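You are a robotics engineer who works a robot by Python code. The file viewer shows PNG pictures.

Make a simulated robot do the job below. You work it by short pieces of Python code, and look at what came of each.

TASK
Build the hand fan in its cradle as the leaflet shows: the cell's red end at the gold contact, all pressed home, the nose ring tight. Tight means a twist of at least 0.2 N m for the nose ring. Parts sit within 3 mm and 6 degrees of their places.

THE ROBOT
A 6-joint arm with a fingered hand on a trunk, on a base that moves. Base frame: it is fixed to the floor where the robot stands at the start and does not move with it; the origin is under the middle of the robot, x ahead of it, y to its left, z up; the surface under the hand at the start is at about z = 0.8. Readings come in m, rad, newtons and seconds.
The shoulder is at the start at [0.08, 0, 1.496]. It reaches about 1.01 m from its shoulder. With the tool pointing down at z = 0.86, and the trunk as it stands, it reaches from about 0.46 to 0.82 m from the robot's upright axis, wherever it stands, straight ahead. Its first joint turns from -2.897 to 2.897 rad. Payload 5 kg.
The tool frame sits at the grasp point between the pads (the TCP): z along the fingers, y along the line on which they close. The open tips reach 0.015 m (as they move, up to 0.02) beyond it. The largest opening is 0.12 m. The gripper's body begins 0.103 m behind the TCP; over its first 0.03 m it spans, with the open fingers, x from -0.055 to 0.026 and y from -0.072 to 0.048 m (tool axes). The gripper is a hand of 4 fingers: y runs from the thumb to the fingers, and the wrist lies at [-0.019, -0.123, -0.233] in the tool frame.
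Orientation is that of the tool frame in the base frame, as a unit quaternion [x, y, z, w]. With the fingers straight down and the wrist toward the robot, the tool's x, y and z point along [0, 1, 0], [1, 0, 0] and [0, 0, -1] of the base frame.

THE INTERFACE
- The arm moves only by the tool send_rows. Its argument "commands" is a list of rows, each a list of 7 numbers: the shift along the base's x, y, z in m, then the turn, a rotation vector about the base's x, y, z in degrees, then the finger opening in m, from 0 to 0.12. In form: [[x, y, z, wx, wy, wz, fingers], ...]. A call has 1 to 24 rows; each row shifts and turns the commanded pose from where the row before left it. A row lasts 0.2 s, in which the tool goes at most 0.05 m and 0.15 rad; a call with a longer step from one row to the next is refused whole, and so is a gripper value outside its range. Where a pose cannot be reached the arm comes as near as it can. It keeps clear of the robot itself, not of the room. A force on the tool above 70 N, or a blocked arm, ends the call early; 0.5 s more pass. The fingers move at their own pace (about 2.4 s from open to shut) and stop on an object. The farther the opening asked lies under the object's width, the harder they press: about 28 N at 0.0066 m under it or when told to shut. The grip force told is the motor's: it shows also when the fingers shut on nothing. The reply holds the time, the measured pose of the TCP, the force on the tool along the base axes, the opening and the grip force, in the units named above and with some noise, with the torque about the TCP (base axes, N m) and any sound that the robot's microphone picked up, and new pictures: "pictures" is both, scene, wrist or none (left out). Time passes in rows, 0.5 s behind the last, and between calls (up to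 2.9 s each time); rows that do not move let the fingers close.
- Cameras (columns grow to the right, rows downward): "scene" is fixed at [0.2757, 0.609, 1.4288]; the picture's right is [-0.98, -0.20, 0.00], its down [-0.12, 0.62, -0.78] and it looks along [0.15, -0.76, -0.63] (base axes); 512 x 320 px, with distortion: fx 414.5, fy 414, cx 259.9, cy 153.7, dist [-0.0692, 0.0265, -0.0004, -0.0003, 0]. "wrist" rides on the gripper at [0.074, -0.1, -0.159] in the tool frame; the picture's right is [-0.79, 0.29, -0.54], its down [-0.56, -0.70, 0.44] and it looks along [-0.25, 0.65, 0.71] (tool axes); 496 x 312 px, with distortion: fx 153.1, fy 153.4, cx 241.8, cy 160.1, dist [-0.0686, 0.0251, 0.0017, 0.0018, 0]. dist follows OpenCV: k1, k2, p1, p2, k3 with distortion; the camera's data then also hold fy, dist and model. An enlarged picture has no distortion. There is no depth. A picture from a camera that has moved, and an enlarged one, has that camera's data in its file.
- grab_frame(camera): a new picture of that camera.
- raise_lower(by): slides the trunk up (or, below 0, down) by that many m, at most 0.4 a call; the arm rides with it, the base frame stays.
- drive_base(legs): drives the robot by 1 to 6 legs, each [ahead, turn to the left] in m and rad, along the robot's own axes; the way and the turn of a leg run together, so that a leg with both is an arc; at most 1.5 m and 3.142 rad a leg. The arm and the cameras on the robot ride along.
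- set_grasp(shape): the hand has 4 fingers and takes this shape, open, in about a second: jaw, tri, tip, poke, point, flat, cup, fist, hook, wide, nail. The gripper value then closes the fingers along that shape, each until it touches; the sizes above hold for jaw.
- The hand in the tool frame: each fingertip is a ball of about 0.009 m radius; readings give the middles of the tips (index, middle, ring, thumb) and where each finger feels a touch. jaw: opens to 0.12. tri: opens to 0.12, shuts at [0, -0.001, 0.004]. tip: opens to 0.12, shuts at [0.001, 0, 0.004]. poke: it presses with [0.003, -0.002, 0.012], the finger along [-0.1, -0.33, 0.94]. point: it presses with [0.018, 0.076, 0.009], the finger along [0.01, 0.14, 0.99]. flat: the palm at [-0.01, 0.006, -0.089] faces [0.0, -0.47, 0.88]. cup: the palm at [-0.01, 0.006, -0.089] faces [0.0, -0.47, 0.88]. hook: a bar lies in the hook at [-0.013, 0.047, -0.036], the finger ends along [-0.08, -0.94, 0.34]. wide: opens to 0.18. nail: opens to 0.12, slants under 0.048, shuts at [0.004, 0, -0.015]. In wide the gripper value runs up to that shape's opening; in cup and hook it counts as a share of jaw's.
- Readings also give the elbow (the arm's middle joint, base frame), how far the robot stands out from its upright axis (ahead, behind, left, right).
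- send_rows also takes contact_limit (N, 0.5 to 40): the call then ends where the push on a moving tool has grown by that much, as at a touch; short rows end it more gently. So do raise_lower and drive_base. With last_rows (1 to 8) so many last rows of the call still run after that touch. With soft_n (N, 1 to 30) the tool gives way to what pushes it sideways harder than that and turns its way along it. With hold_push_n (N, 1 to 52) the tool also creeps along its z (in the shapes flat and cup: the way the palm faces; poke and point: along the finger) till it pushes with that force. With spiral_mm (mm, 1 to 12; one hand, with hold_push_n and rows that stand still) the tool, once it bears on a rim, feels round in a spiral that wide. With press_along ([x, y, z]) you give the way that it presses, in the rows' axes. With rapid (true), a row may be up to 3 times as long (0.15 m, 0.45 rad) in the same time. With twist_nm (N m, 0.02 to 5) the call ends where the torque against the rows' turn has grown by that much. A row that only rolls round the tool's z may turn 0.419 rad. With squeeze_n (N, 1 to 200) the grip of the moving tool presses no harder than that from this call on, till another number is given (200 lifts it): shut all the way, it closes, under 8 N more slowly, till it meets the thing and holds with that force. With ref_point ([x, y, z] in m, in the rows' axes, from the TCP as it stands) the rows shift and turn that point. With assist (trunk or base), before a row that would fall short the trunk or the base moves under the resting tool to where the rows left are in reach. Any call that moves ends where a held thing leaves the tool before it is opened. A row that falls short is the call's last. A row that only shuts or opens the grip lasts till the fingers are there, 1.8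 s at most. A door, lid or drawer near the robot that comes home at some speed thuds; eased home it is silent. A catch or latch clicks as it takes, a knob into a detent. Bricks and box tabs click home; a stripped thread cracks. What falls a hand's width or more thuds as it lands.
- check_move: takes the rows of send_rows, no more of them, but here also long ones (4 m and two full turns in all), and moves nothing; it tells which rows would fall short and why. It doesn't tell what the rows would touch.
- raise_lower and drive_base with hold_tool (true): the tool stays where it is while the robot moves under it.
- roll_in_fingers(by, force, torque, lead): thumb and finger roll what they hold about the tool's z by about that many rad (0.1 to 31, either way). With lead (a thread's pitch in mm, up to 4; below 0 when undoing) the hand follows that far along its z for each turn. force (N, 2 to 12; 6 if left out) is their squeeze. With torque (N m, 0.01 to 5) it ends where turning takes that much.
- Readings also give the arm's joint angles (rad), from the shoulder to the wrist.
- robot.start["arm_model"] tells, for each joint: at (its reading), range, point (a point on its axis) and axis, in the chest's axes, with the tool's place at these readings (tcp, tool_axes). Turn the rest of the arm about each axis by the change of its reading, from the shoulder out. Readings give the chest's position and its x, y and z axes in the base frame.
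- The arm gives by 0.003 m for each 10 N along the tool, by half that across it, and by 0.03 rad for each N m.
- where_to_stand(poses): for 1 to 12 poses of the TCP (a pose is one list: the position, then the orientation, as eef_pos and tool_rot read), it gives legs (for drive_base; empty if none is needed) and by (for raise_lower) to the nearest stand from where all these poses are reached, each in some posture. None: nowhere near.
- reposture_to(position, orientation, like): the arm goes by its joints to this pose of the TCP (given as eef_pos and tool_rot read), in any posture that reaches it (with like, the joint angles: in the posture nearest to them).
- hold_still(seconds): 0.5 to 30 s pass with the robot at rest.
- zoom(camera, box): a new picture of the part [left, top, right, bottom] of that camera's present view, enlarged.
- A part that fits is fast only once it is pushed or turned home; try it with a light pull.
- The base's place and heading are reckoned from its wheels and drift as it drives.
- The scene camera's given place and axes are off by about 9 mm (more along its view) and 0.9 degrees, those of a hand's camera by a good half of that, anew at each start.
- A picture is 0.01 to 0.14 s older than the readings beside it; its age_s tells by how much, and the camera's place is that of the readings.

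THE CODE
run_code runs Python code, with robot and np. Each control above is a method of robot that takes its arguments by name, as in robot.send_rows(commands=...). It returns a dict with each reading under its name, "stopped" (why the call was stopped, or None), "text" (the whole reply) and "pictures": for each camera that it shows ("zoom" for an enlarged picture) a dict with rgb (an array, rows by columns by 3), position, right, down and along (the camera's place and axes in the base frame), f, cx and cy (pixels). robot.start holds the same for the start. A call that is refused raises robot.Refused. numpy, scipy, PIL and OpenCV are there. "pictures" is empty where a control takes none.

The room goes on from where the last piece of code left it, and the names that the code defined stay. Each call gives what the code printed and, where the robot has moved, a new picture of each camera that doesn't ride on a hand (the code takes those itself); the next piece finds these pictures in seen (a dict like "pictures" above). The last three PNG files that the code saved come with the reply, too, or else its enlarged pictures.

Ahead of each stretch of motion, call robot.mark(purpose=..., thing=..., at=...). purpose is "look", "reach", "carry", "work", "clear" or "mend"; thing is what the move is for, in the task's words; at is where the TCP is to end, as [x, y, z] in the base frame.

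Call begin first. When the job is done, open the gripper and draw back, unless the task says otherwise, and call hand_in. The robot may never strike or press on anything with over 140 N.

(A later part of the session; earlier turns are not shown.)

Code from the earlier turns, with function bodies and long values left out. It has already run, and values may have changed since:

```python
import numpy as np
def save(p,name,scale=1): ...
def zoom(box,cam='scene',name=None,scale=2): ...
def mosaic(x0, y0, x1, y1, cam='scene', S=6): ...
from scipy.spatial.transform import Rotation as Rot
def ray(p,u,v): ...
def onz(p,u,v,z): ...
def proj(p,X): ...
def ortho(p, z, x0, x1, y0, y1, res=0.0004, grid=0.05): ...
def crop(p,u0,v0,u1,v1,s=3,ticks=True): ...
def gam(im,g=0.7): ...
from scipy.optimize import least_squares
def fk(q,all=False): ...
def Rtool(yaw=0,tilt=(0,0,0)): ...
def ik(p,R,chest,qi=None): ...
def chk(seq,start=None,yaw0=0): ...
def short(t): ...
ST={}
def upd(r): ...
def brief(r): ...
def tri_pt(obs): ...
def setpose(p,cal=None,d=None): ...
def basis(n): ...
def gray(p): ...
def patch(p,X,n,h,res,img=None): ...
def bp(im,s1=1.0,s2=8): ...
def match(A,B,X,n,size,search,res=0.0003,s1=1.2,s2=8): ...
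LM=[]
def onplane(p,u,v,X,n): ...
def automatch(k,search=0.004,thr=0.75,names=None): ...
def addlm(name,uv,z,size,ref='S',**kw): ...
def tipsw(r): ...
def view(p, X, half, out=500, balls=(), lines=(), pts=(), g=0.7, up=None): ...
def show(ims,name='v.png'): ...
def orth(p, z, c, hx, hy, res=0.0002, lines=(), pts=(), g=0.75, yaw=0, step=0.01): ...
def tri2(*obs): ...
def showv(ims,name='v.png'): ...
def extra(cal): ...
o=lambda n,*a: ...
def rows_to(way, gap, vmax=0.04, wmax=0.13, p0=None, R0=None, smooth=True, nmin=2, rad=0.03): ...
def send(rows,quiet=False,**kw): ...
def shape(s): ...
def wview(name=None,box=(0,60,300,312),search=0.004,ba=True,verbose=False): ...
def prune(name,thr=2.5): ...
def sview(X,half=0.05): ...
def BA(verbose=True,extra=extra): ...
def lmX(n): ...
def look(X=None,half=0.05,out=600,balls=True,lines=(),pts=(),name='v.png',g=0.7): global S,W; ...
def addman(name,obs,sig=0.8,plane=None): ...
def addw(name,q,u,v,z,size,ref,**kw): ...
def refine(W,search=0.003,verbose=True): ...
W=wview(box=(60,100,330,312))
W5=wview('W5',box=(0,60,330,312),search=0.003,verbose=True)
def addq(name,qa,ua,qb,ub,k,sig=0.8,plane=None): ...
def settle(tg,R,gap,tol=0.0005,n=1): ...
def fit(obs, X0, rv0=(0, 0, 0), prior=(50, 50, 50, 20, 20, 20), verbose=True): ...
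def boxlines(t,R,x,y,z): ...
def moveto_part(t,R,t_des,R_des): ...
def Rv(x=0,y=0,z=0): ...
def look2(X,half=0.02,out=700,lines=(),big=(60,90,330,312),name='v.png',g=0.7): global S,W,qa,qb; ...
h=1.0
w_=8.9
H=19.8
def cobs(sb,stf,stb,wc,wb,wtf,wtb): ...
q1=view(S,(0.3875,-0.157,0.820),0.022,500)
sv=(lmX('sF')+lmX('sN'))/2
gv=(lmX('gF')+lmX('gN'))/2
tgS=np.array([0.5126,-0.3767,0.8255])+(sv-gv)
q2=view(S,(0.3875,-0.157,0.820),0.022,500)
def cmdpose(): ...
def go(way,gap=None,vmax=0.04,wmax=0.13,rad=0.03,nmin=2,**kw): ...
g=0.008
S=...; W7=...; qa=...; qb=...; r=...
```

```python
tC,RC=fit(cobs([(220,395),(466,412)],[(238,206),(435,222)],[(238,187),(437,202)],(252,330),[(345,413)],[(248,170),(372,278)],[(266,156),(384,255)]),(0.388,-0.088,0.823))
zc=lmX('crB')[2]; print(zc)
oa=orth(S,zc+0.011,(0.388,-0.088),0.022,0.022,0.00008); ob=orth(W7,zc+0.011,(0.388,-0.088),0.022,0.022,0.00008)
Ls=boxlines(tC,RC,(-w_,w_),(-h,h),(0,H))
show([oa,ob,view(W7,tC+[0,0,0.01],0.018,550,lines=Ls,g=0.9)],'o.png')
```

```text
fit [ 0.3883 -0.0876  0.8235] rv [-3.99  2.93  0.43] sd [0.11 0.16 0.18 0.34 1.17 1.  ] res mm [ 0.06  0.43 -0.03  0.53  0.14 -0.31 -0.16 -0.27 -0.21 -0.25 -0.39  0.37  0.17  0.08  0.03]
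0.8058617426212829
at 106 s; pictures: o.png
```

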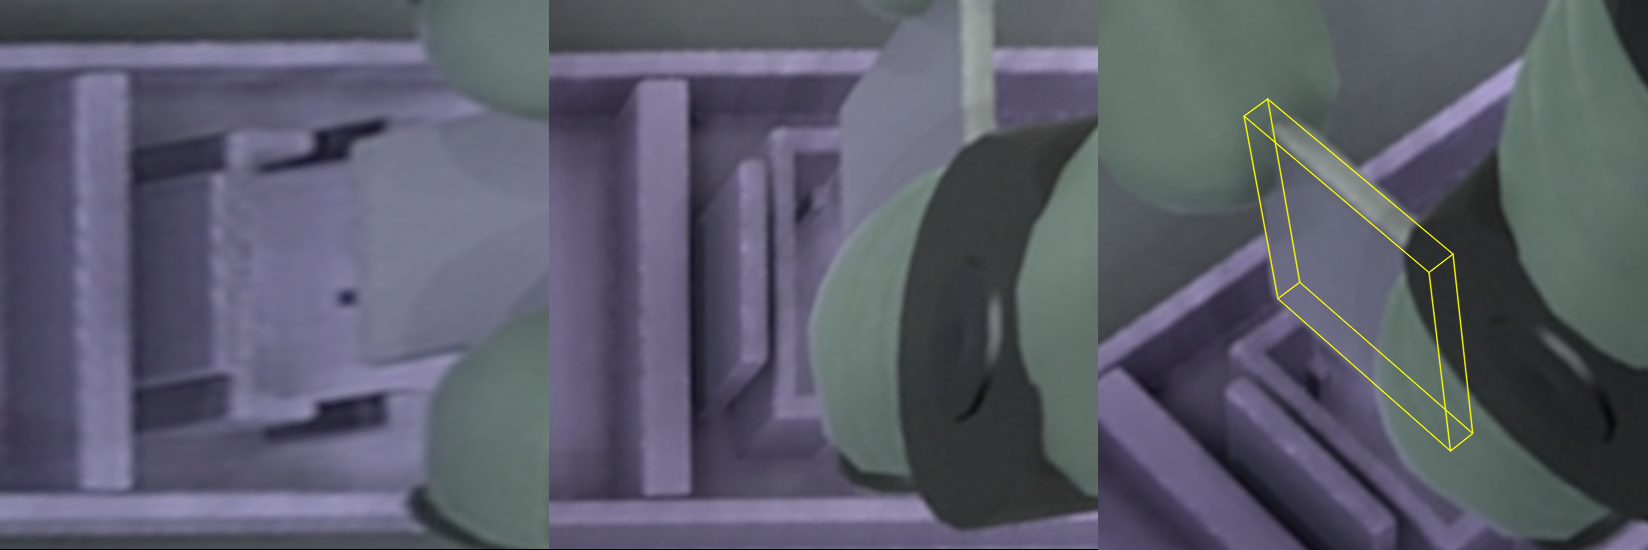

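```python
def inhand(t,R):
    ST['ih']=(ST['R'].T@(np.array(t)-ST['p']),ST['R'].T@R)
def part():
    return ST['p']+ST['R']@ST['ih'][0], ST['R']@ST['ih'][1]
def toolfor(t,R):
    Rt=R@ST['ih'][1].T; return np.array(t)-Rt@ST['ih'][0],Rt
def pp(): t,R=part(); print('part',t.round(4),np.degrees(Rot.from_matrix(R).as_rotvec()).round(2)); return t
inhand(tC,Rv(-4,1.7,1.5))
des=np.array([0.3880,-0.0874,0.8192])
robot.mark(purpose='carry',thing='silver contact',at=[0.388,-0.091,0.8315])
r=go([toolfor(des,Rv(0,0,0.4))],gap=g,nmin=3); t=pp(); e=des-t
if np.abs(e[:2]).max()>0.0004:
    r=send([[float(e[0]),float(e[1]),0,0,0,0,g]]); t=pp()
look2((0.388,-0.088,0.824),0.022,600,g=0.9)
```

```text
t 106.9 p [0.3897, -0.0933, 0.8421] rv [ 3.81 -1.54 -4.38] F [-0.3, 0.0, 0.5] T [0.02, 0.0, 0.01] gap 0.0155 gf 6.9 STOP: None
   | touch: [[0.0014, 0.0089, 0.0049], -, -, [0.0017, -0.0094, 0.0029]]
   | joints allow a turn about the tool's z of: [2.269, -2.094]
part [ 0.3907 -0.0891  0.8199] [-0.39  0.22  0.2 ]
t 107.6 p [0.3864, -0.0908, 0.8414] rv [ 3.81 -1.54 -4.38] F [-0.5, -0.4, 0.3] T [-0.02, 0.01, 0.01] gap 0.0155 gf 6.6 STOP: None
   | touch: [[0.0022, 0.0083, 0.0052], -, -, [0.0009, -0.0092, 0.0026]]
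   | joints allow a turn about the tool's z of: [2.269, -2.094]
part [ 0.3874 -0.0866  0.8192] [-0.39  0.22  0.2 ]
refine 17 d [-0.75  0.65  0.68  0.61 -0.54  1.09] err med 0.33 max 0.84 ['pcb0', 'pcb1', 'crB', 'crC', 'mat7', 'mat20', 'c_s1', 'c_s2', 'c_s3', 'c_k1', 'c_k2', 'c_k3']
at 108 s; pictures: scene, v.png
```

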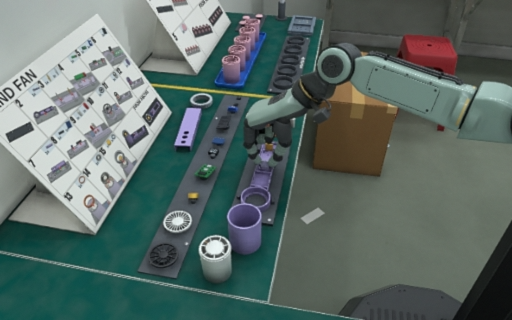

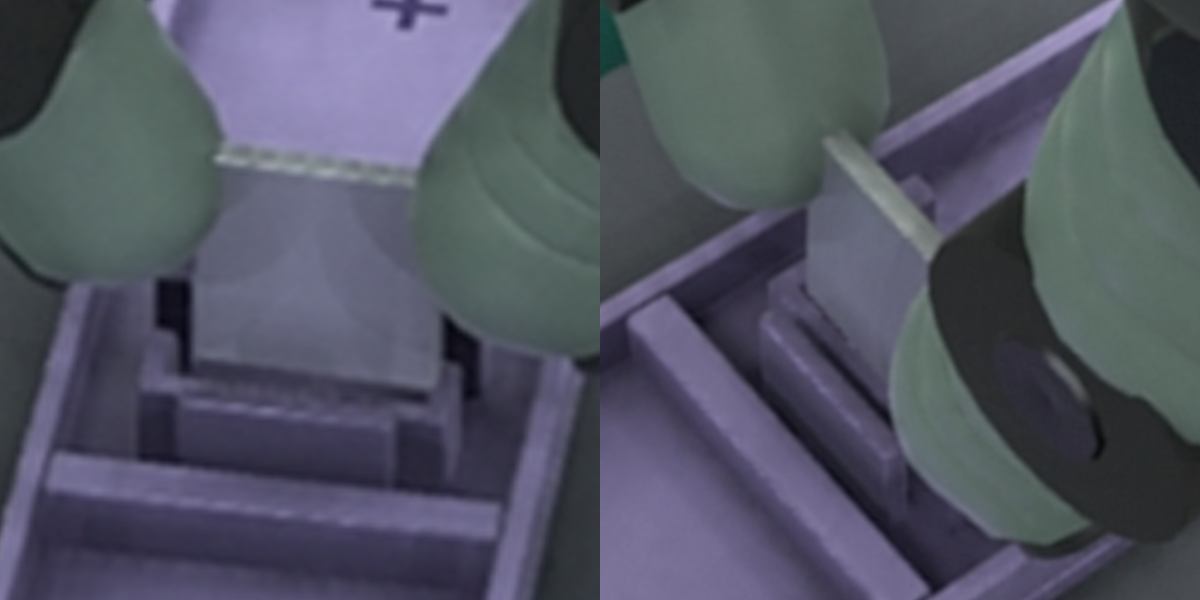

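```python
tC,RC=fit(cobs([(193,361),(437,389)],[(218,163),(412,186)],[(222,145),(416,168)],(206,287),[(286,397)],[(224,147),(329,258)],[(241,131),(344,240)]),(0.388,-0.087,0.819))
inhand(tC,RC); e=des-tC; print(e)
r=send([[float(e[0]*0.75),float(e[1]*0.75),0,0,0,0,g]]); t=pp()
```

```text
fit [ 0.3864 -0.0855  0.8196] rv [ 0.48 -0.22 -0.53] sd [0.1  0.15 0.16 0.35 1.11 0.97] res mm [ 0.04  0.15 -0.37  0.35 -0.07  0.44 -0.28 -0.17 -0.24 -0.14 -0.65  0.19  0.31  0.    0.07]
[ 0.0016 -0.0019 -0.0004]
t 108.1 p [0.3874, -0.0929, 0.8423] rv [ 3.81 -1.54 -4.38] F [-0.9, -0.1, 0.6] T [0.0, -0.03, -0.01] gap 0.0154 gf 6.7 STOP: None
   | touch: [[0.0017, 0.009, 0.0052], -, -, [0.0009, -0.0087, 0.003]]
   | joints allow a turn about the tool's z of: [2.269, -2.094]
part [ 0.3874 -0.0876  0.8205] [ 0.48 -0.22 -0.53]
at 108 s; pictures: scene
```

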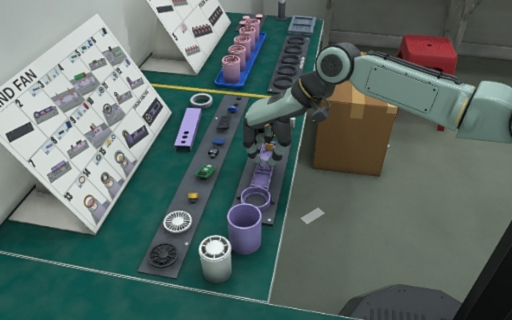

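```python
r=send([[0.0004,0,-0.0015,0,0,0,g]]+[[0,0,-0.0015,0,0,0,g]]*8,contact_limit=3); pp()
look2((0.388,-0.088,0.818),0.022,600,g=0.9)
```

```text
t 109.7 p [0.3873, -0.0912, 0.8375] rv [ 3.81 -1.54 -4.38] F [0.4, 0.1, -0.1] T [0.0, 0.0, -0.03] gap 0.0126 gf 6.9 STOP: stopped in row 5: the force on the tool changed by as much as was asked; the commanded pose now lies on the row's line, as far along as the tool got
   | touch: [[0.0019, 0.0069, 0.0048], -, -, [0.0011, -0.011, 0.0024]]
   | joints allow a turn about the tool's z of: [2.269, -2.094]
   | stopped in row 5: the force on the tool changed by as much as was asked; the commanded pose now lies on the row's line, as far along as the tool got
part [ 0.3873 -0.0859  0.8157] [ 0.48 -0.22 -0.53]
refine 18 d [-0.62 -0.64  0.6   0.55 -1.02  1.31] err med 0.42 max 1.89 ['pcb0', 'pcb1', 'crB', 'crC', 'mat7', 'mat12', 'mat20', 'c_s1', 'c_s2', 'c_s3', 'c_k1', 'c_k2', 'c_k3']
at 110 s; pictures: scene, v.png
```

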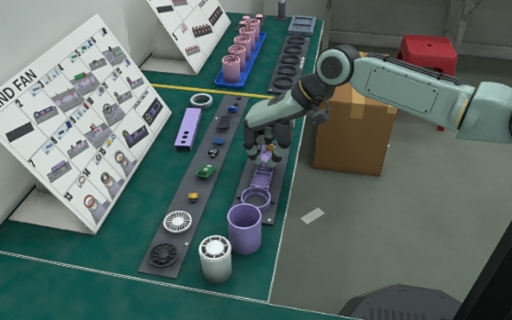

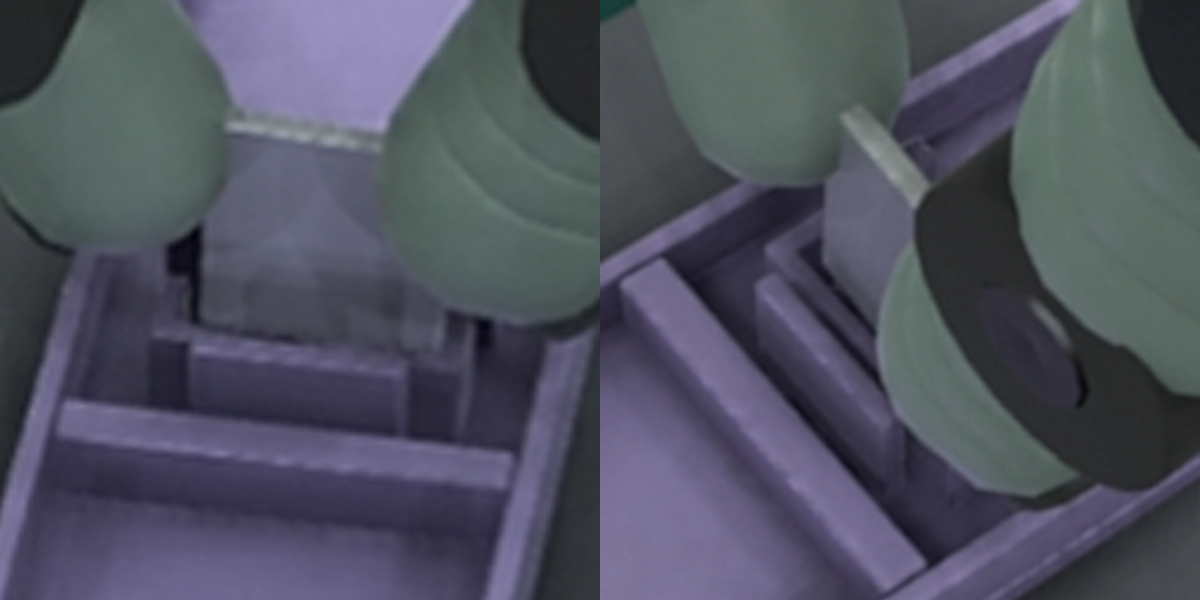

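```python
obs=[(qa,230,131,(w_,h,H),(-w_,h,H)),(qa,380,151,(w_,h,H),(-w_,h,H)),(qa,232,113,(w_,-h,H),(-w_,-h,H)),(qa,384,133,(w_,-h,H),(-w_,-h,H)),(qb,241,119,(w_,h,H),(-w_,h,H)),(qb,316,205,(w_,h,H),(-w_,h,H)),(qb,259,106,(w_,-h,H),(-w_,-h,H)),(qb,330,187,(w_,-h,H),(-w_,-h,H)),
(qa,203,240,(w_,h,0),(w_,h,H)),(qa,201,315,(w_,h,0),(w_,h,H)),(qa,444,335,(-w_,h,0),(-w_,h,H)),(qb,223,262,(w_,h,0)),(qb,275,333,(w_,h,0),(-w_,h,0))]
tC,RC=fit(obs,(0.387,-0.087,0.816))
oa=orth(S,zc+0.011,(0.388,-0.088),0.022,0.022,0.00008,g=0.6); ob=orth(W,zc+0.011,(0.388,-0.088),0.022,0.022,0.00008,g=0.6)
show([oa,ob],'o.png'); print(r['fingertips'])
```

```text
fit [ 0.3863 -0.0872  0.815 ] rv [ 0.48 -3.    0.1 ] sd [0.12 0.17 0.21 0.43 0.99 1.03] res mm [-0.21  0.04 -0.2   0.07  0.24  0.15 -0.05 -0.15  0.1  -0.1  -0.3  -0.02  0.43 -0.24]
[[0.0017, 0.0142, 0.0046], [-0.0111, -0.0036, -0.0688], [-0.0323, -0.0045, -0.0776], [0.0014, -0.0143, 0.0029]]
at 110 s; pictures: o.png
```

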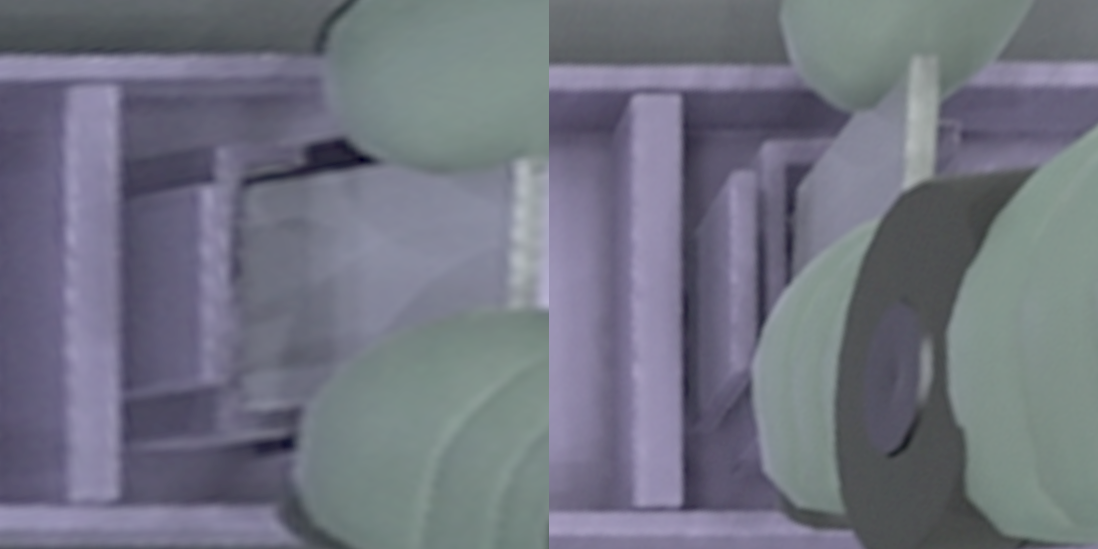

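```python
inhand(tC,RC)
p,R=toolfor((0.3871,-0.0862,0.815),Rv(0.4,-0.7,0.2)); d=p-ST['p']; w=np.degrees(Rot.from_matrix(R@ST['R'].T).as_rotvec()); print(d,w)
r=send([[float(x) for x in np.r_[d*0.4,w*0.5,g]]]*2+[[0,0,-0.0012,0,0,0,g]]*7,contact_limit=3.5); pp()
look2((0.388,-0.088,0.818),0.022,600,g=0.8)
```

```text
[ 0.0017  0.001  -0.0001] [-0.0815  2.3007  0.1077]
t 112.3 p [0.3884, -0.0914, 0.833] rv [ 3.81  0.57 -3.89] F [0.7, -0.4, 1.4] T [-0.01, -0.03, 0.0] gap 0.0113 gf 6.8 STOP: stopped in row 9: the force on the tool changed by as much as was asked; the commanded pose now lies on the row's line, as far along as the tool got
   | touch: [[0.0023, 0.009, 0.0061], -, -, [0.0011, -0.0114, 0.0035]]
   | joints allow a turn about the tool's z of: [2.269, -2.269]
   | stopped in row 9: the force on the tool changed by as much as was asked; the commanded pose now lies on the row's line, as far along as the tool got
part [ 0.3866 -0.0874  0.8106] [ 0.57 -0.91  0.64]
refine 17 d [-0.07 -0.42 -0.5   1.43 -0.57 -0.5 ] err med 0.37 max 1.32 ['pcb0', 'pcb1', 'crB', 'crC', 'mat7', 'mat20', 'c_s1', 'c_s2', 'c_s3', 'c_k1', 'c_k2', 'c_k3']
at 112 s; pictures: scene, v.png
```

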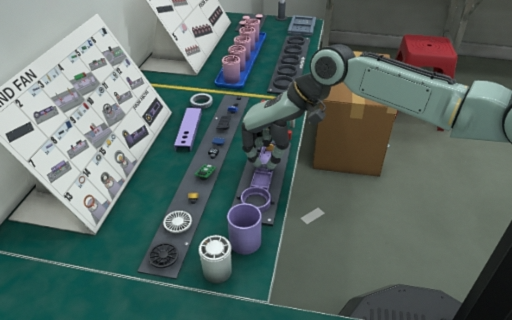

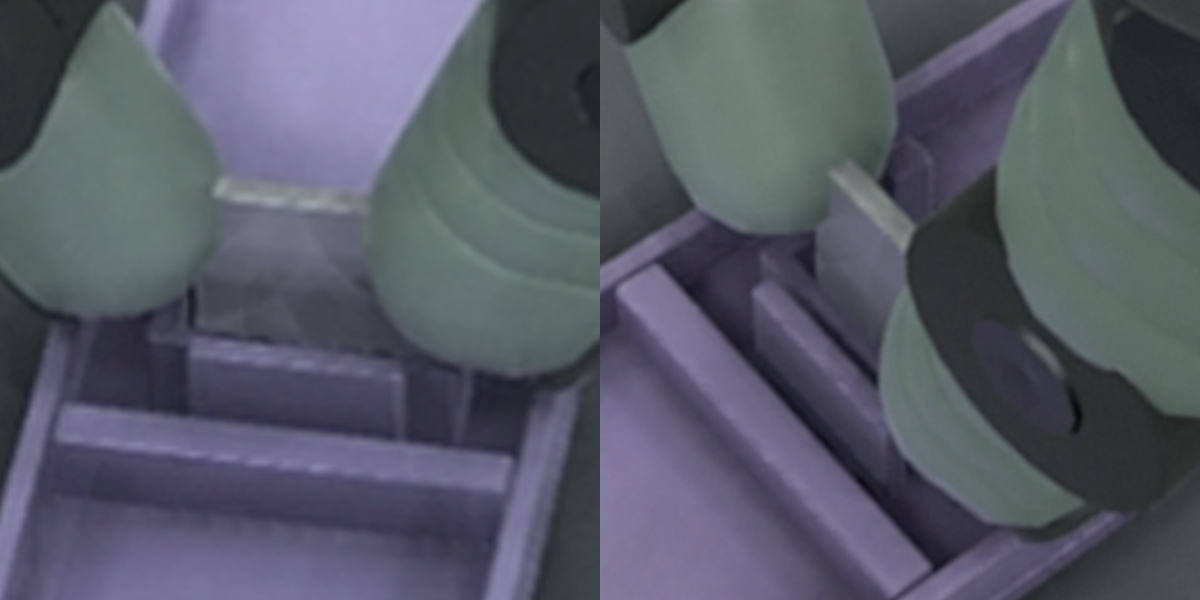

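```python
obs=[(qa,218,196,(w_,h,H),(-w_,h,H)),(qa,364,213,(w_,h,H),(-w_,h,H)),(qa,220,179,(w_,-h,H),(-w_,-h,H)),(qa,368,197,(w_,-h,H),(-w_,-h,H)),(qb,229,176,(w_,h,H),(-w_,h,H)),(qb,304,251,(w_,h,H),(-w_,h,H)),(qb,247,161,(w_,-h,H),(-w_,-h,H)),(qb,318,230,(w_,-h,H),(-w_,-h,H)),(qa,195,295,(w_,h,0),(w_,h,H)),(qb,216,260,(w_,h,0),(w_,h,H))]
tC,RC=fit(obs,(0.387,-0.087,0.810),prior=(50,50,50,2,2,2)); print('top',tC+RC@[0,0,0.0198])
if (tC+RC@[0,0,0.0198])[2]<0.8312:
    r=send([[0,0,0,0,0,0,0.026]]*2); ti=np.array(r['fingertips'][0])
    tg=np.array([0.3871-0.001-(ti[1]+0.0015),-0.0865-0.0013-ti[0],0.850])
    robot.mark(purpose='work',thing='silver contact',at=[float(tg[0]),float(tg[1]),0.845])
    r=go([ST['p']+[0,0,0.02],(tg+[0,0,0.001],Rtool(0)),tg],gap=0.026,vmax=0.012,rad=0.006)
    look2((0.388,-0.087,0.820),0.022,600,g=0.8)
```

```text
fit [ 0.3866 -0.0869  0.8089] rv [ 0.67 -0.43  0.88] sd [0.29 0.41 0.21 1.19 1.29 1.14] res mm [ 0.06  0.03  0.   -0.08  0.04  0.09 -0.12 -0.    0.   -0.  ]
top [ 0.3865 -0.0872  0.8287]
t 114.0 p [0.3884, -0.0915, 0.8328] rv [ 3.81  0.57 -3.89] F [0.7, 0.3, -0.3] T [0.04, 0.02, 0.01] gap 0.0281 gf 0.0 STOP: None
   | mean force: [0.28, -0.01, 0.6]
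   | joints allow a turn about the tool's z of: [2.269, -2.269]
t 115.7 p [0.3609, -0.0883, 0.8496] rv [ 0.08 -0.08 -0.4 ] F [0.3, 0.1, 0.6] T [-0.01, -0.02, 0.0] gap 0.0281 gf 0.1 STOP: None
   | joints allow a turn about the tool's z of: [2.094, -1.745]
refine 17 d [ 0.05 -0.36  0.44  0.43 -0.58 -0.9 ] err med 0.44 max 1.23 ['pcb0', 'pcb1', 'stripD', 'crB', 'crC', 'mat7', 'c_s1', 'c_s2', 'c_s3', 'c_k1', 'c_k2', 'c_k3']
at 116 s; pictures: scene, v.png
```

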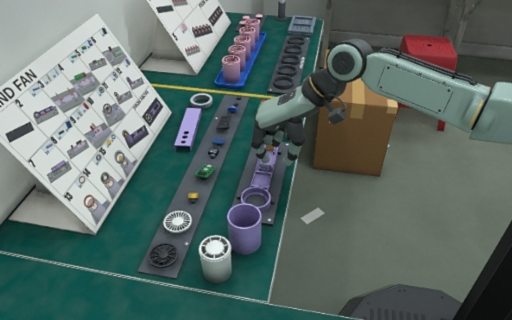

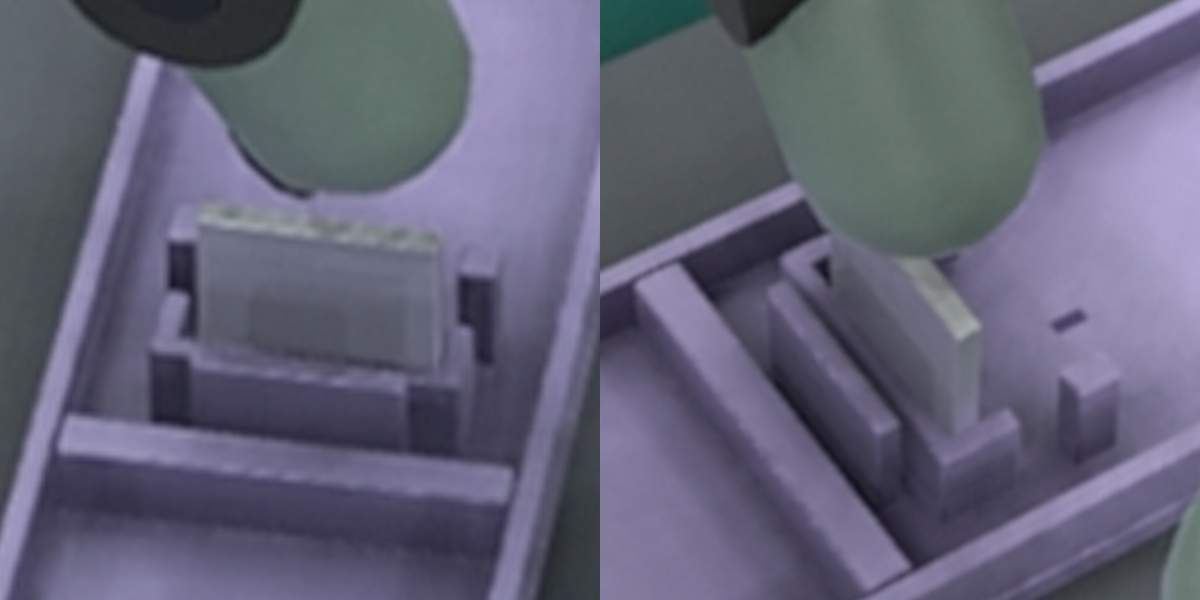

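```python
r=send([[0.002,0,-0.002,0,0,0,0.026],[0,0,-0.002,0,0,0,0.026]],quiet=True)
r=send([[0,0,0,0,0,0,0.026]]*8,hold_push_n=15)
robot.mark(purpose='reach',thing='cell',at=[0.435,-0.325,0.865])
r=go([ST['p']+[0,0,0.03],((0.435,-0.31,0.872),Rtool(0)),(0.435,-0.325,0.862)],gap=0.036,rad=0.02)
W8=wview('W8',box=(0,60,330,312),search=0.003)
S=sview((0.435,-0.325,0.82),0.06)
qa=view(S,(0.44,-0.325,0.812),0.045,700); qb=view(W8,(0.44,-0.325,0.812),0.045,700); show([qa,qb])
SC2=sview((0.388,-0.12,0.82),0.06); show([view(SC2,(0.388,-0.12,0.815),0.035,600)],'o.png')
```

```text
t 118.7 p [0.3639, -0.09, 0.8451] rv [ 0.08 -1.22 -0.49] F [-1.6, 1.2, 15.0] T [0.02, -0.36, -0.01] gap 0.0239 gf 0.0 STOP: None
   | mean force: [0.15, 1.0, 13.84]
   | touch: [[0.001, 0.0224, 0.0147], -, -, -]
   | joints allow a turn about the tool's z of: [2.269, -1.92]
t 121.1 p [0.4342, -0.3247, 0.8605] rv [0.08 0.4  0.08] F [-0.2, -0.1, 1.0] T [-0.01, -0.01, 0.0] gap 0.036 gf 0.0 STOP: None
   | joints allow a turn about the tool's z of: [2.793, -1.222]
W8 matches 11 d [-0.02  0.15  0.59  0.71 -0.97  0.98] he [ 6.89 -0.02  5.72  9.82  4.17 -0.99  1.87]
at 121 s; pictures: scene, v.png, o.png
```

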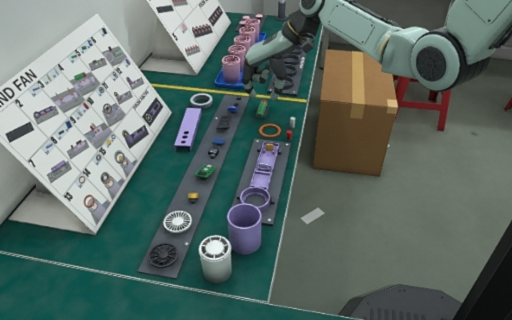

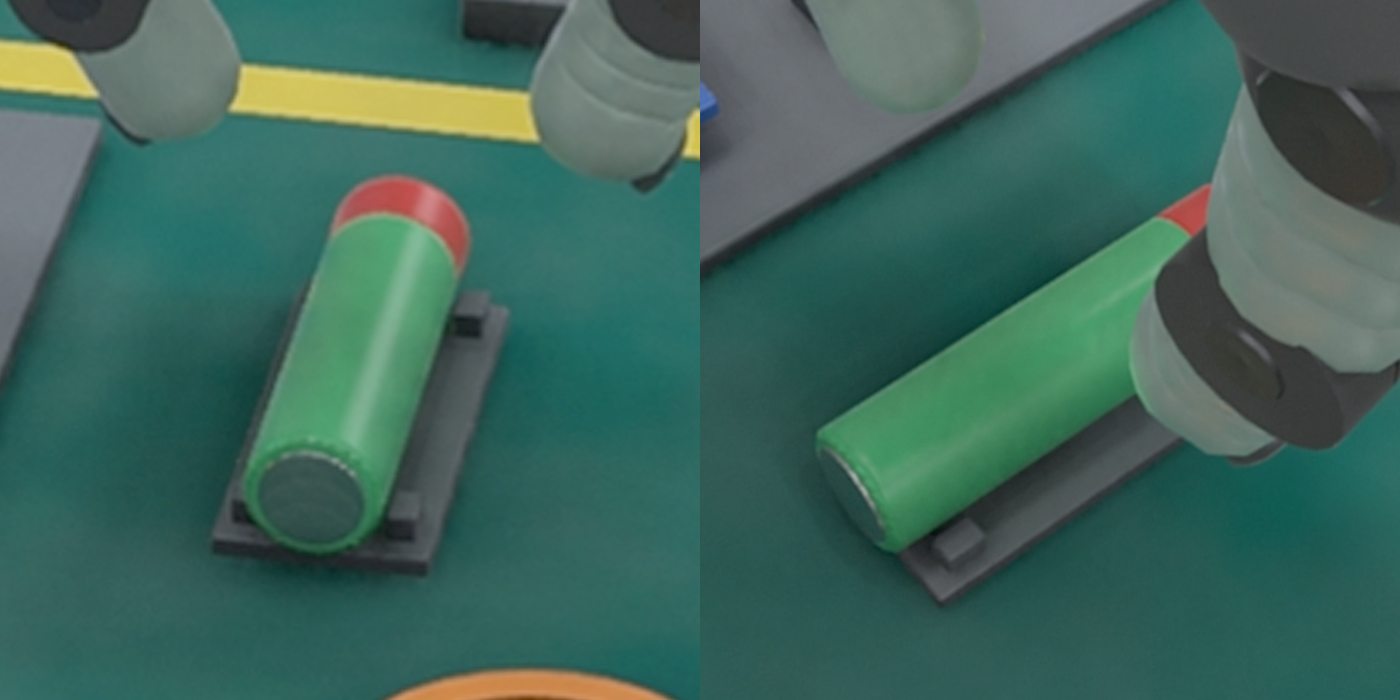

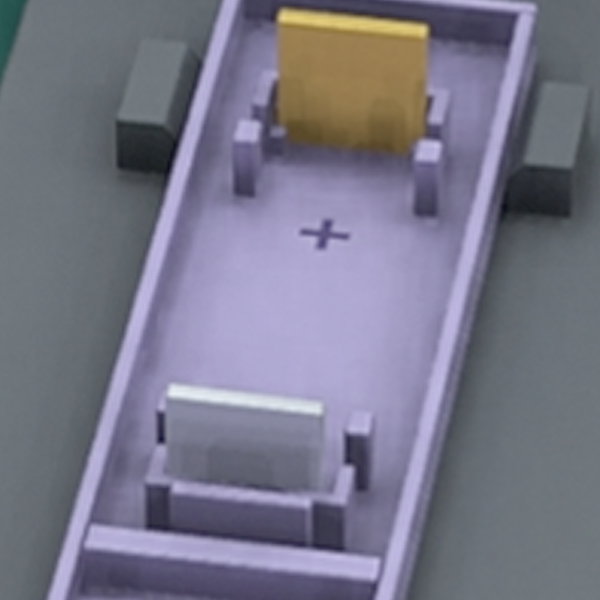

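```python
c0,e=tri2((qa,310,497),(qb,151,492)); print(c0,e)
c1=onz(qa,401,236,c0[2]); print(c1,np.linalg.norm(c1-c0),np.degrees(np.arctan2(c1[0]-c0[0],-(c1[1]-c0[1]))))
def circ(c,R,r,n=40):  # circle about R's z axis
    t=np.linspace(0,2*np.pi,n+1); return np.array(c)+r*(np.outer(np.cos(t),R[:,0])+np.outer(np.sin(t),R[:,1]))
Rc=Rv(90,0,0)
Ls=[circ(c0+[0,-0.0005,0],Rc,0.009),circ(c0+[0.0,-0.065,0],Rc,0.009),circ(c0,Rc,0.0068)]
setpose(W5)
show([view(S,(0.44,-0.325,0.812),0.04,500,lines=Ls),view(W8,(0.44,-0.325,0.812),0.04,500,lines=Ls),view(W5,(0.44,-0.325,0.812),0.04,500,lines=Ls)])
```

```text
[ 0.4391 -0.2934  0.8104] 0.07
[ 0.439  -0.3556  0.8104] 0.06224577675779662 -0.10496518750571832
at 121 s; pictures: v.png
```

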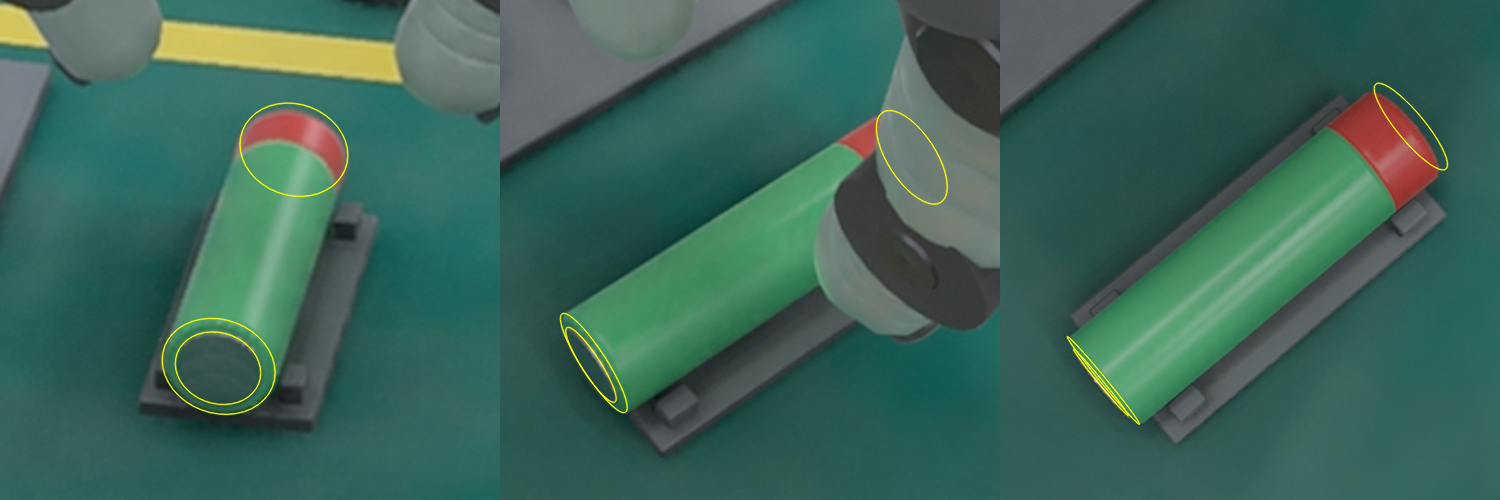

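```python
tg=np.array([0.4383,-0.3287,0.818])
robot.mark(purpose='reach',thing='cell',at=[float(x) for x in tg])
r=go([(tg+[0,0,0.02],Rtool(0)),tg],gap=0.032,vmax=0.014,rad=0.008)
e=tg-ST['p']; print(e)
g=0.008
r=send([[float(e[0]*0.6),float(e[1]*0.6),float(e[2]*0.6),0,0,0,0.026],[0,0,0,0,0,0,0.02],[0,0,0,0,0,0,g],[0,0,0,0,0,0,g],[0,0,0,0,0,0,g]],squeeze_n=9)
print(r['fingertips'])
robot.mark(purpose='carry',thing='cell',at=[0.387,-0.125,0.85])
r=send([[0,0,0.003,0,0,0,g],[0,0,0.005,0,0,0,g],[0,0,0.006,0,0,0,g]])
qs=look(ST['p'],0.045,500,balls=False)
```

```text
t 122.7 p [0.4386, -0.3283, 0.8164] rv [-0.16 -0.16  0.32] F [0.1, 0.8, -0.9] T [-0.01, -0.01, 0.02] gap 0.0307 gf 0.1 STOP: None
   | joints allow a turn about the tool's z of: [2.443, -0.873]
[-0.0003 -0.0004  0.0016]
t 125.6 p [0.4373, -0.3274, 0.8184] rv [-0.16 -0.16  0.16] F [-0.6, -0.6, 0.6] T [-0.01, 0.01, -0.01] gap 0.0141 gf 9.2 STOP: None
   | mean force: [-0.13, -0.03, 0.17]
   | touch: [[0.002, 0.0088, 0.0052], -, -, [-0.0001, -0.0094, 0.0052]]
   | joints allow a turn about the tool's z of: [2.443, -1.047]
[[0.0025, 0.0149, 0.004], [-0.0109, -0.0032, -0.0658], [-0.0331, -0.0068, -0.0745], [-0.0002, -0.0163, 0.0024]]
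t 127.0 p [0.4359, -0.3288, 0.8335] rv [-0.16 -0.16  0.16] F [-0.4, -0.7, -0.2] T [-0.01, -0.02, -0.01] gap 0.0102 gf 8.9 STOP: stopped in row 3: the held thing left the tool; the commanded pose is now the measured one
   | joints allow a turn about the tool's z of: [2.618, -1.047]
   | stopped in row 3: the held thing left the tool; the commanded pose is now the measured one
at 127 s; pictures: scene, v.png
```

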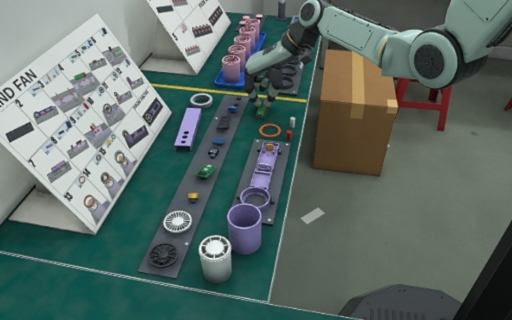

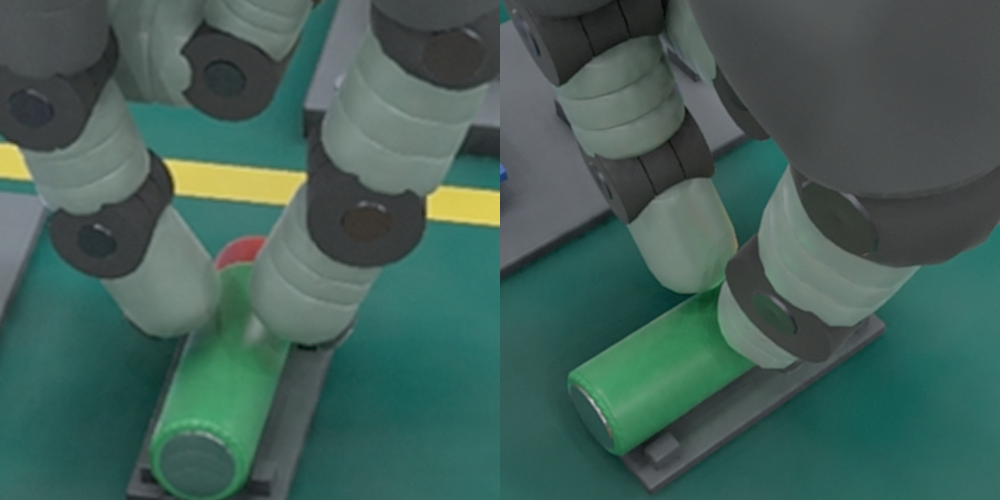

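```python
robot.mark(purpose='mend',thing='cell',at=[0.4383,-0.3287,0.8145])
r=send([[0.001,0,0,0,0,0,0.032],[0.001,0,0,0,0,0,0.032],[0,0,-0.003,0,0,0,0.032],[0,0,-0.007,0,0,0,0.032],[0,0,-0.005,0,0,0,0.032],[0,0,-0.002,0,0,0,0.032]])
r=send([[0,0,0,0,0,0,0.032]]*4,hold_push_n=3); print(r['fingertips'])
qs=look((0.439,-0.325,0.812),0.04,500,balls=False,lines=Ls)
```

```text
t 129.1 p [0.4394, -0.3288, 0.8156] rv [-0.16 -0.16  0.32] F [0.3, -0.3, 0.0] T [0.01, 0.02, 0.0] gap 0.0299 gf 0.0 STOP: None
   | joints allow a turn about the tool's z of: [2.443, -0.873]
t 130.0 p [0.4388, -0.3281, 0.8142] rv [-0.32 -0.32  0.16] F [-0.8, -0.2, 4.8] T [0.01, 0.02, -0.01] gap 0.0301 gf 0.0 STOP: None
   | mean force: [0.15, -0.3, 1.75]
   | touch: [[0.004, 0.027, 0.0167], -, -, [0.0042, -0.0304, 0.015]]
   | joints allow a turn about the tool's z of: [2.443, -0.873]
[[0.0012, 0.024, 0.005], [-0.0118, -0.0036, -0.0562], [-0.0327, -0.0081, -0.0653], [0.0, -0.0258, 0.0032]]
at 130 s; pictures: scene, v.png
```

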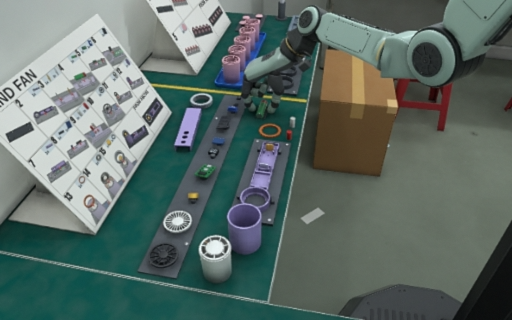

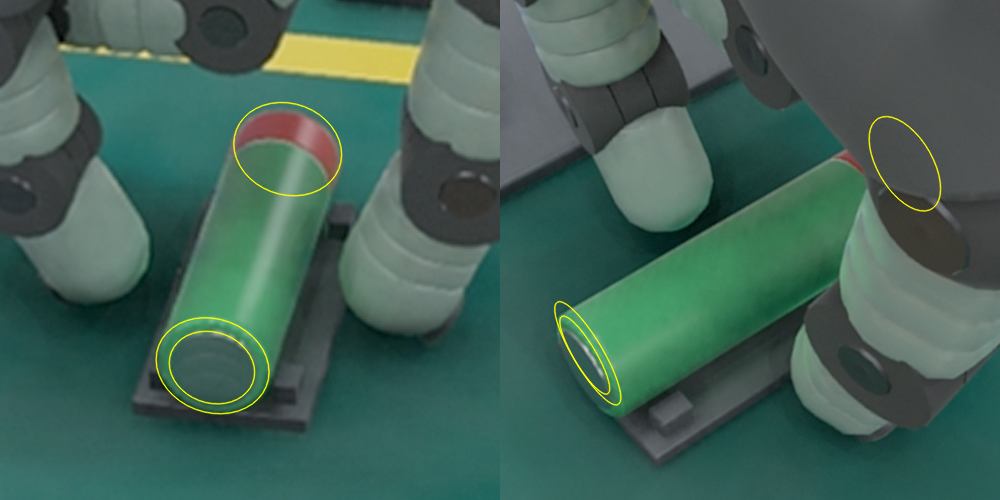

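```python
r=send([[-0.0004,0,0.002,0,0,0,0.026],[0,0,0,0,0,0,0.02],[0,0,0,0,0,0,g],[0,0,0,0,0,0,g],[0,0,0,0,0,0,g]],squeeze_n=8)
print(r['fingertips'])
robot.mark(purpose='carry',thing='cell',at=[0.387,-0.125,0.85])
r=send([[0,0,0.003,0,0,0,g],[0,0,0.005,0,0,0,g],[0,0,0.006,0,0,0,g]])
qs=look(ST['p'],0.045,500,balls=False)
```

```text
t 131.7 p [0.4379, -0.3295, 0.815] rv [-0.32  0.    0.16] F [-1.9, -0.1, 0.2] T [-0.01, 0.0, -0.02] gap 0.0214 gf 8.0 STOP: None
   | mean force: [-1.48, -0.16, 0.74]
   | touch: [[0.0023, 0.0091, 0.0041], -, -, [0.0016, -0.0095, 0.0034]]
   | joints allow a turn about the tool's z of: [2.443, -0.873]
[[0.0021, 0.0155, 0.0049], [-0.0108, -0.0033, -0.0691], [-0.033, -0.0062, -0.0783], [0.001, -0.0169, 0.0033]]
t 132.8 p [0.4407, -0.3274, 0.8287] rv [-0.32  0.    0.16] F [0.8, -0.2, -1.0] T [0.0, -0.01, -0.04] gap 0.021 gf 8.6 STOP: None
   | touch: [[0.0025, 0.0101, 0.004], -, -, [0.0003, -0.0081, 0.0019]]
   | joints allow a turn about the tool's z of: [2.618, -1.047]
at 133 s; pictures: scene, v.png
```

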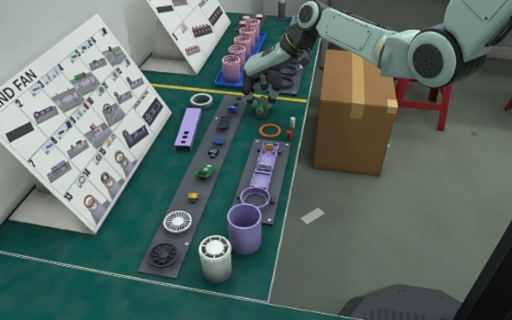

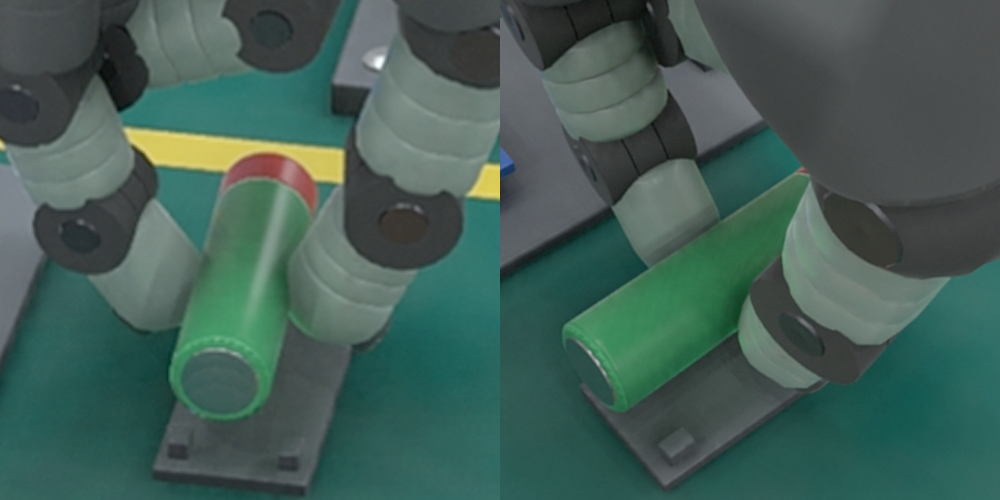

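```python
r=go([ST['p']+[0,0,0.03],((0.392,-0.14,0.862),Rtool(0)),(0.3865,-0.1245,0.849)],gap=g,vmax=0.03,rad=0.02)
W9=wview('W9',box=(0,60,330,312),search=0.003)
S=sview((0.388,-0.12,0.83),0.06)
qa=view(S,(0.387,-0.122,0.832),0.04,700); qb=view(W9,(0.387,-0.112,0.832),0.045,700); show([qa,qb])
```

```text
t 135.4 p [0.3855, -0.1256, 0.8486] rv [-0.16  0.    0.  ] F [0.0, -0.5, -0.1] T [0.01, -0.01, 0.0] gap 0.0211 gf 8.2 STOP: None
   | touch: [[0.0017, 0.0105, 0.0042], -, -, [0.0014, -0.0079, 0.0023]]
   | joints allow a turn about the tool's z of: [2.269, -1.92]
W9 matches 30 d [-1.03 -0.17  0.28  0.35 -0.8  -0.18] he [ 6.83 -0.06  5.72  9.36  4.31 -0.93  1.73]
at 135 s; pictures: scene, v.png
```

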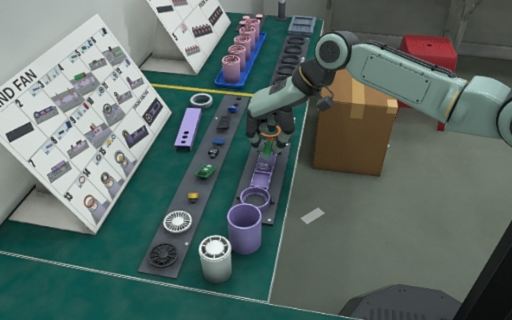

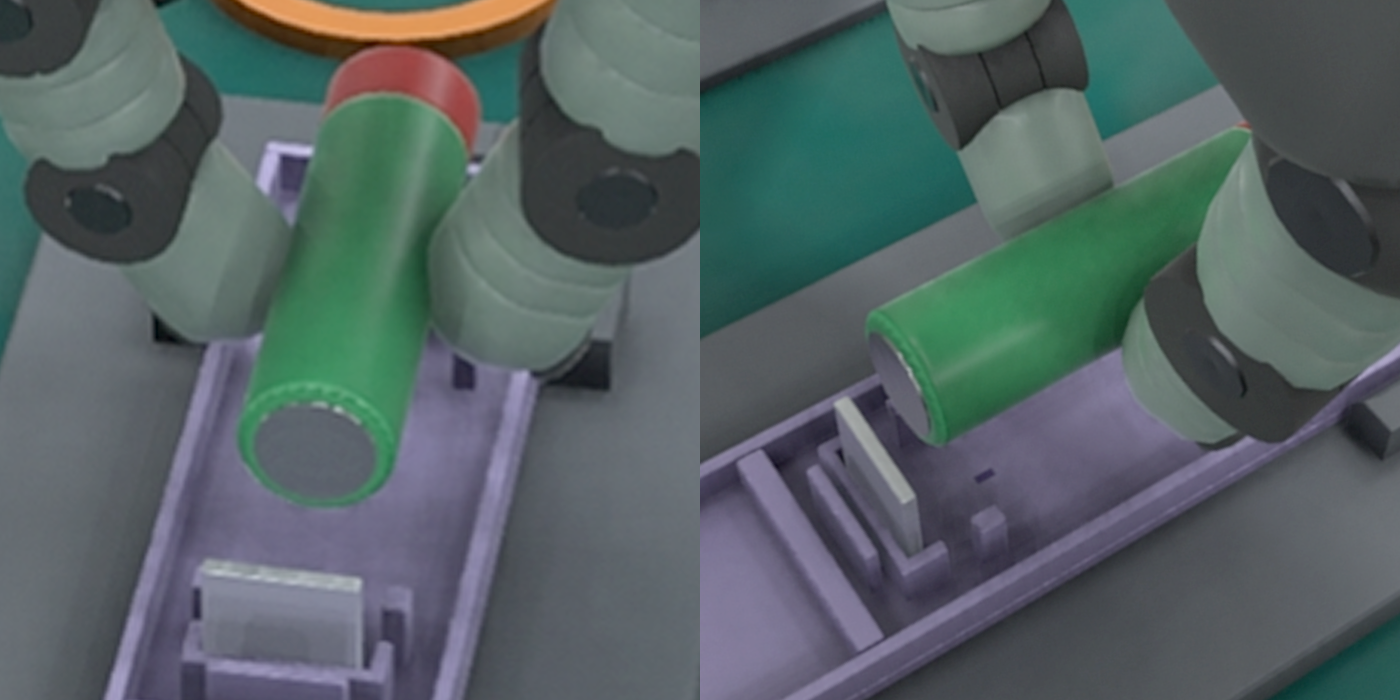

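```python
def dirof(q,u,v):
    d=(q['w'](u,v)-q['position']) if 'w' in q else ray(q,u,v); return d/np.linalg.norm(d)
def cylfit(cen,sil,rad,c0,a0=(0,-1,0)):
    a0=np.array(a0,float); b1=np.cross(a0,[0.3,0.2,1]); b1/=np.linalg.norm(b1); b2=np.cross(a0,b1)
    def f(x):
        c=c0+x[:3]*1e-3; a=a0+x[3]*b1*0.01+x[4]*b2*0.01; a/=np.linalg.norm(a); out=[]
        for q,u,v in cen:
            d=dirof(q,u,v); A=c-q['position']; out+=list((A-d*(A@d))*1e3)
        for q,u,v in sil:
            n=np.cross(dirof(q,u,v),a); out.append(abs((c-q['position'])@n)/np.linalg.norm(n)*1e3-rad)
        return out
    s=least_squares(f,np.zeros(5)); x=s.x; a=a0+x[3]*b1*0.01+x[4]*b2*0.01; a/=np.linalg.norm(a)
    print('cyl',c0+x[:3]*1e-3,a,s.fun.round(2)); return c0+x[:3]*1e-3,a
c0,ax=cylfit([(qa,316,454),(qb,199,385)],[(qa,243,412),(qa,323,120),(qa,399,445),(qa,468,165),(qb,180,309),(qb,535,128),(qb,248,442),(qb,420,350)],9,np.array([0.387,-0.09,0.845]))
print('silver near top front',tri2((qa,361,588),(qb,203,500)),'far',tri2((qa,200,572),(qb,135,403)))
setpose(SC2); q=view(SC2,(0.388,-0.12,0.815),0.035,600)
zz=tri2((qa,361,588),(qb,203,500))[0][2]
oa=orth(SC2,zz,(0.388,-0.122),0.022,0.05,0.0001,g=0.9); ob=orth(W9,zz,(0.388,-0.122),0.022,0.05,0.0001,g=0.9); showv([oa,ob],'o.png')
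```

```text
cyl [ 0.3854 -0.0896  0.8437] [ 0.0065 -1.     -0.    ] [ 0.18 -0.09  0.14  0.02  0.09 -0.01 -0.22 -0.24 -0.15 -0.22 -0.04 -0.01 -0.32 -0.07]
silver near top front (array([ 0.3798, -0.0857,  0.8284]), np.float64(0.29)) far (array([ 0.3978, -0.086 ,  0.8276]), np.float64(0.02))
at 135 s; pictures: o.png
```

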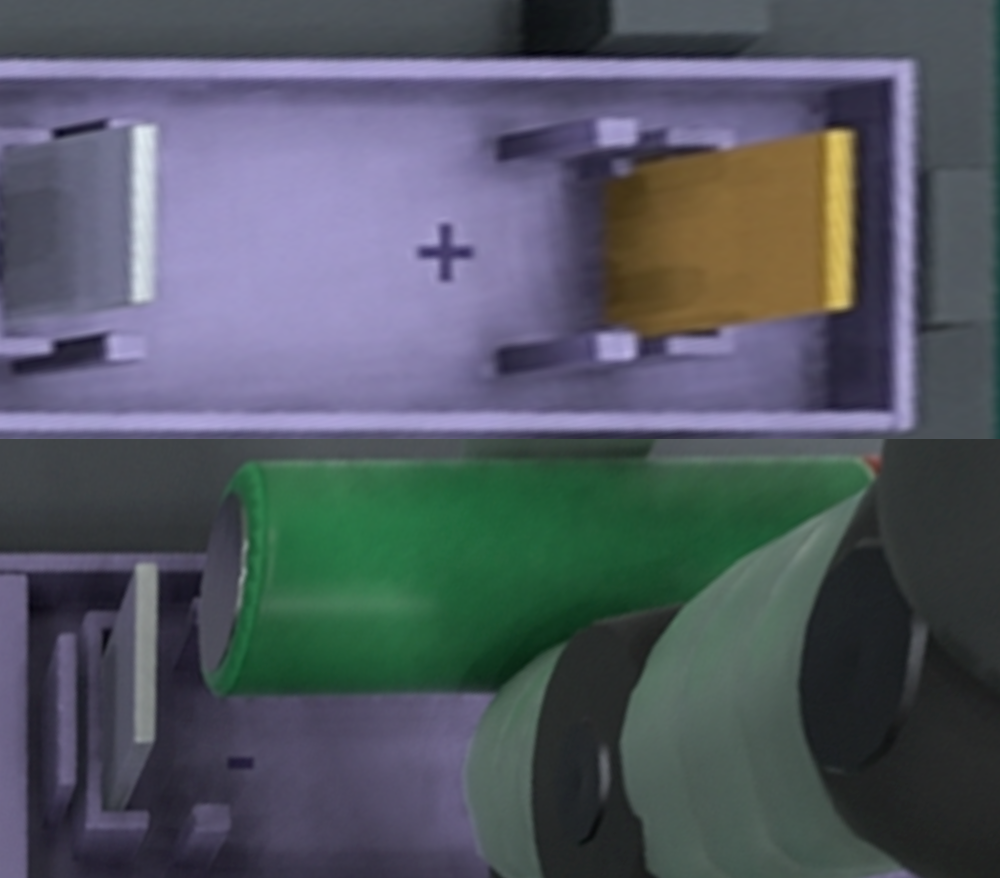

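```python
inhand(c0,Rv(0,0,0.37))
des=np.array([0.3880,-0.0886,0.8385])
robot.mark(purpose='carry',thing='cell',at=[0.388,-0.1246,0.8315])
p,R=toolfor(des,Rv(0,0,0.2)); d=p-ST['p']
r=send([[float(x) for x in np.r_[d*[0.4,0.4,0.5],0,0,0,g]]]*2); pp()
look2((0.388,-0.09,0.833),0.022,600,g=0.8)
```

```text
t 136.1 p [0.3875, -0.1245, 0.8432] rv [0.08 0.08 0.  ] F [0.1, -0.5, 0.1] T [-0.02, 0.02, 0.0] gap 0.0211 gf 7.8 STOP: None
   | touch: [[0.0022, 0.0099, 0.0045], -, -, [0.001, -0.0084, 0.0019]]
   | joints allow a turn about the tool's z of: [2.269, -1.92]
part [ 0.3874 -0.0885  0.8385] [0.24 0.08 0.37]
refine 16 d [-0.96 -0.72  0.39 -1.72 -1.62  0.18] err med 0.26 max 0.98 ['d88', 'pcb0', 'pcb1', 'stripD', 'crB', 'mat7', 'c_s1', 'c_s2', 'c_s3', 'c_k1', 'c_k3']
at 136 s; pictures: scene, v.png
```

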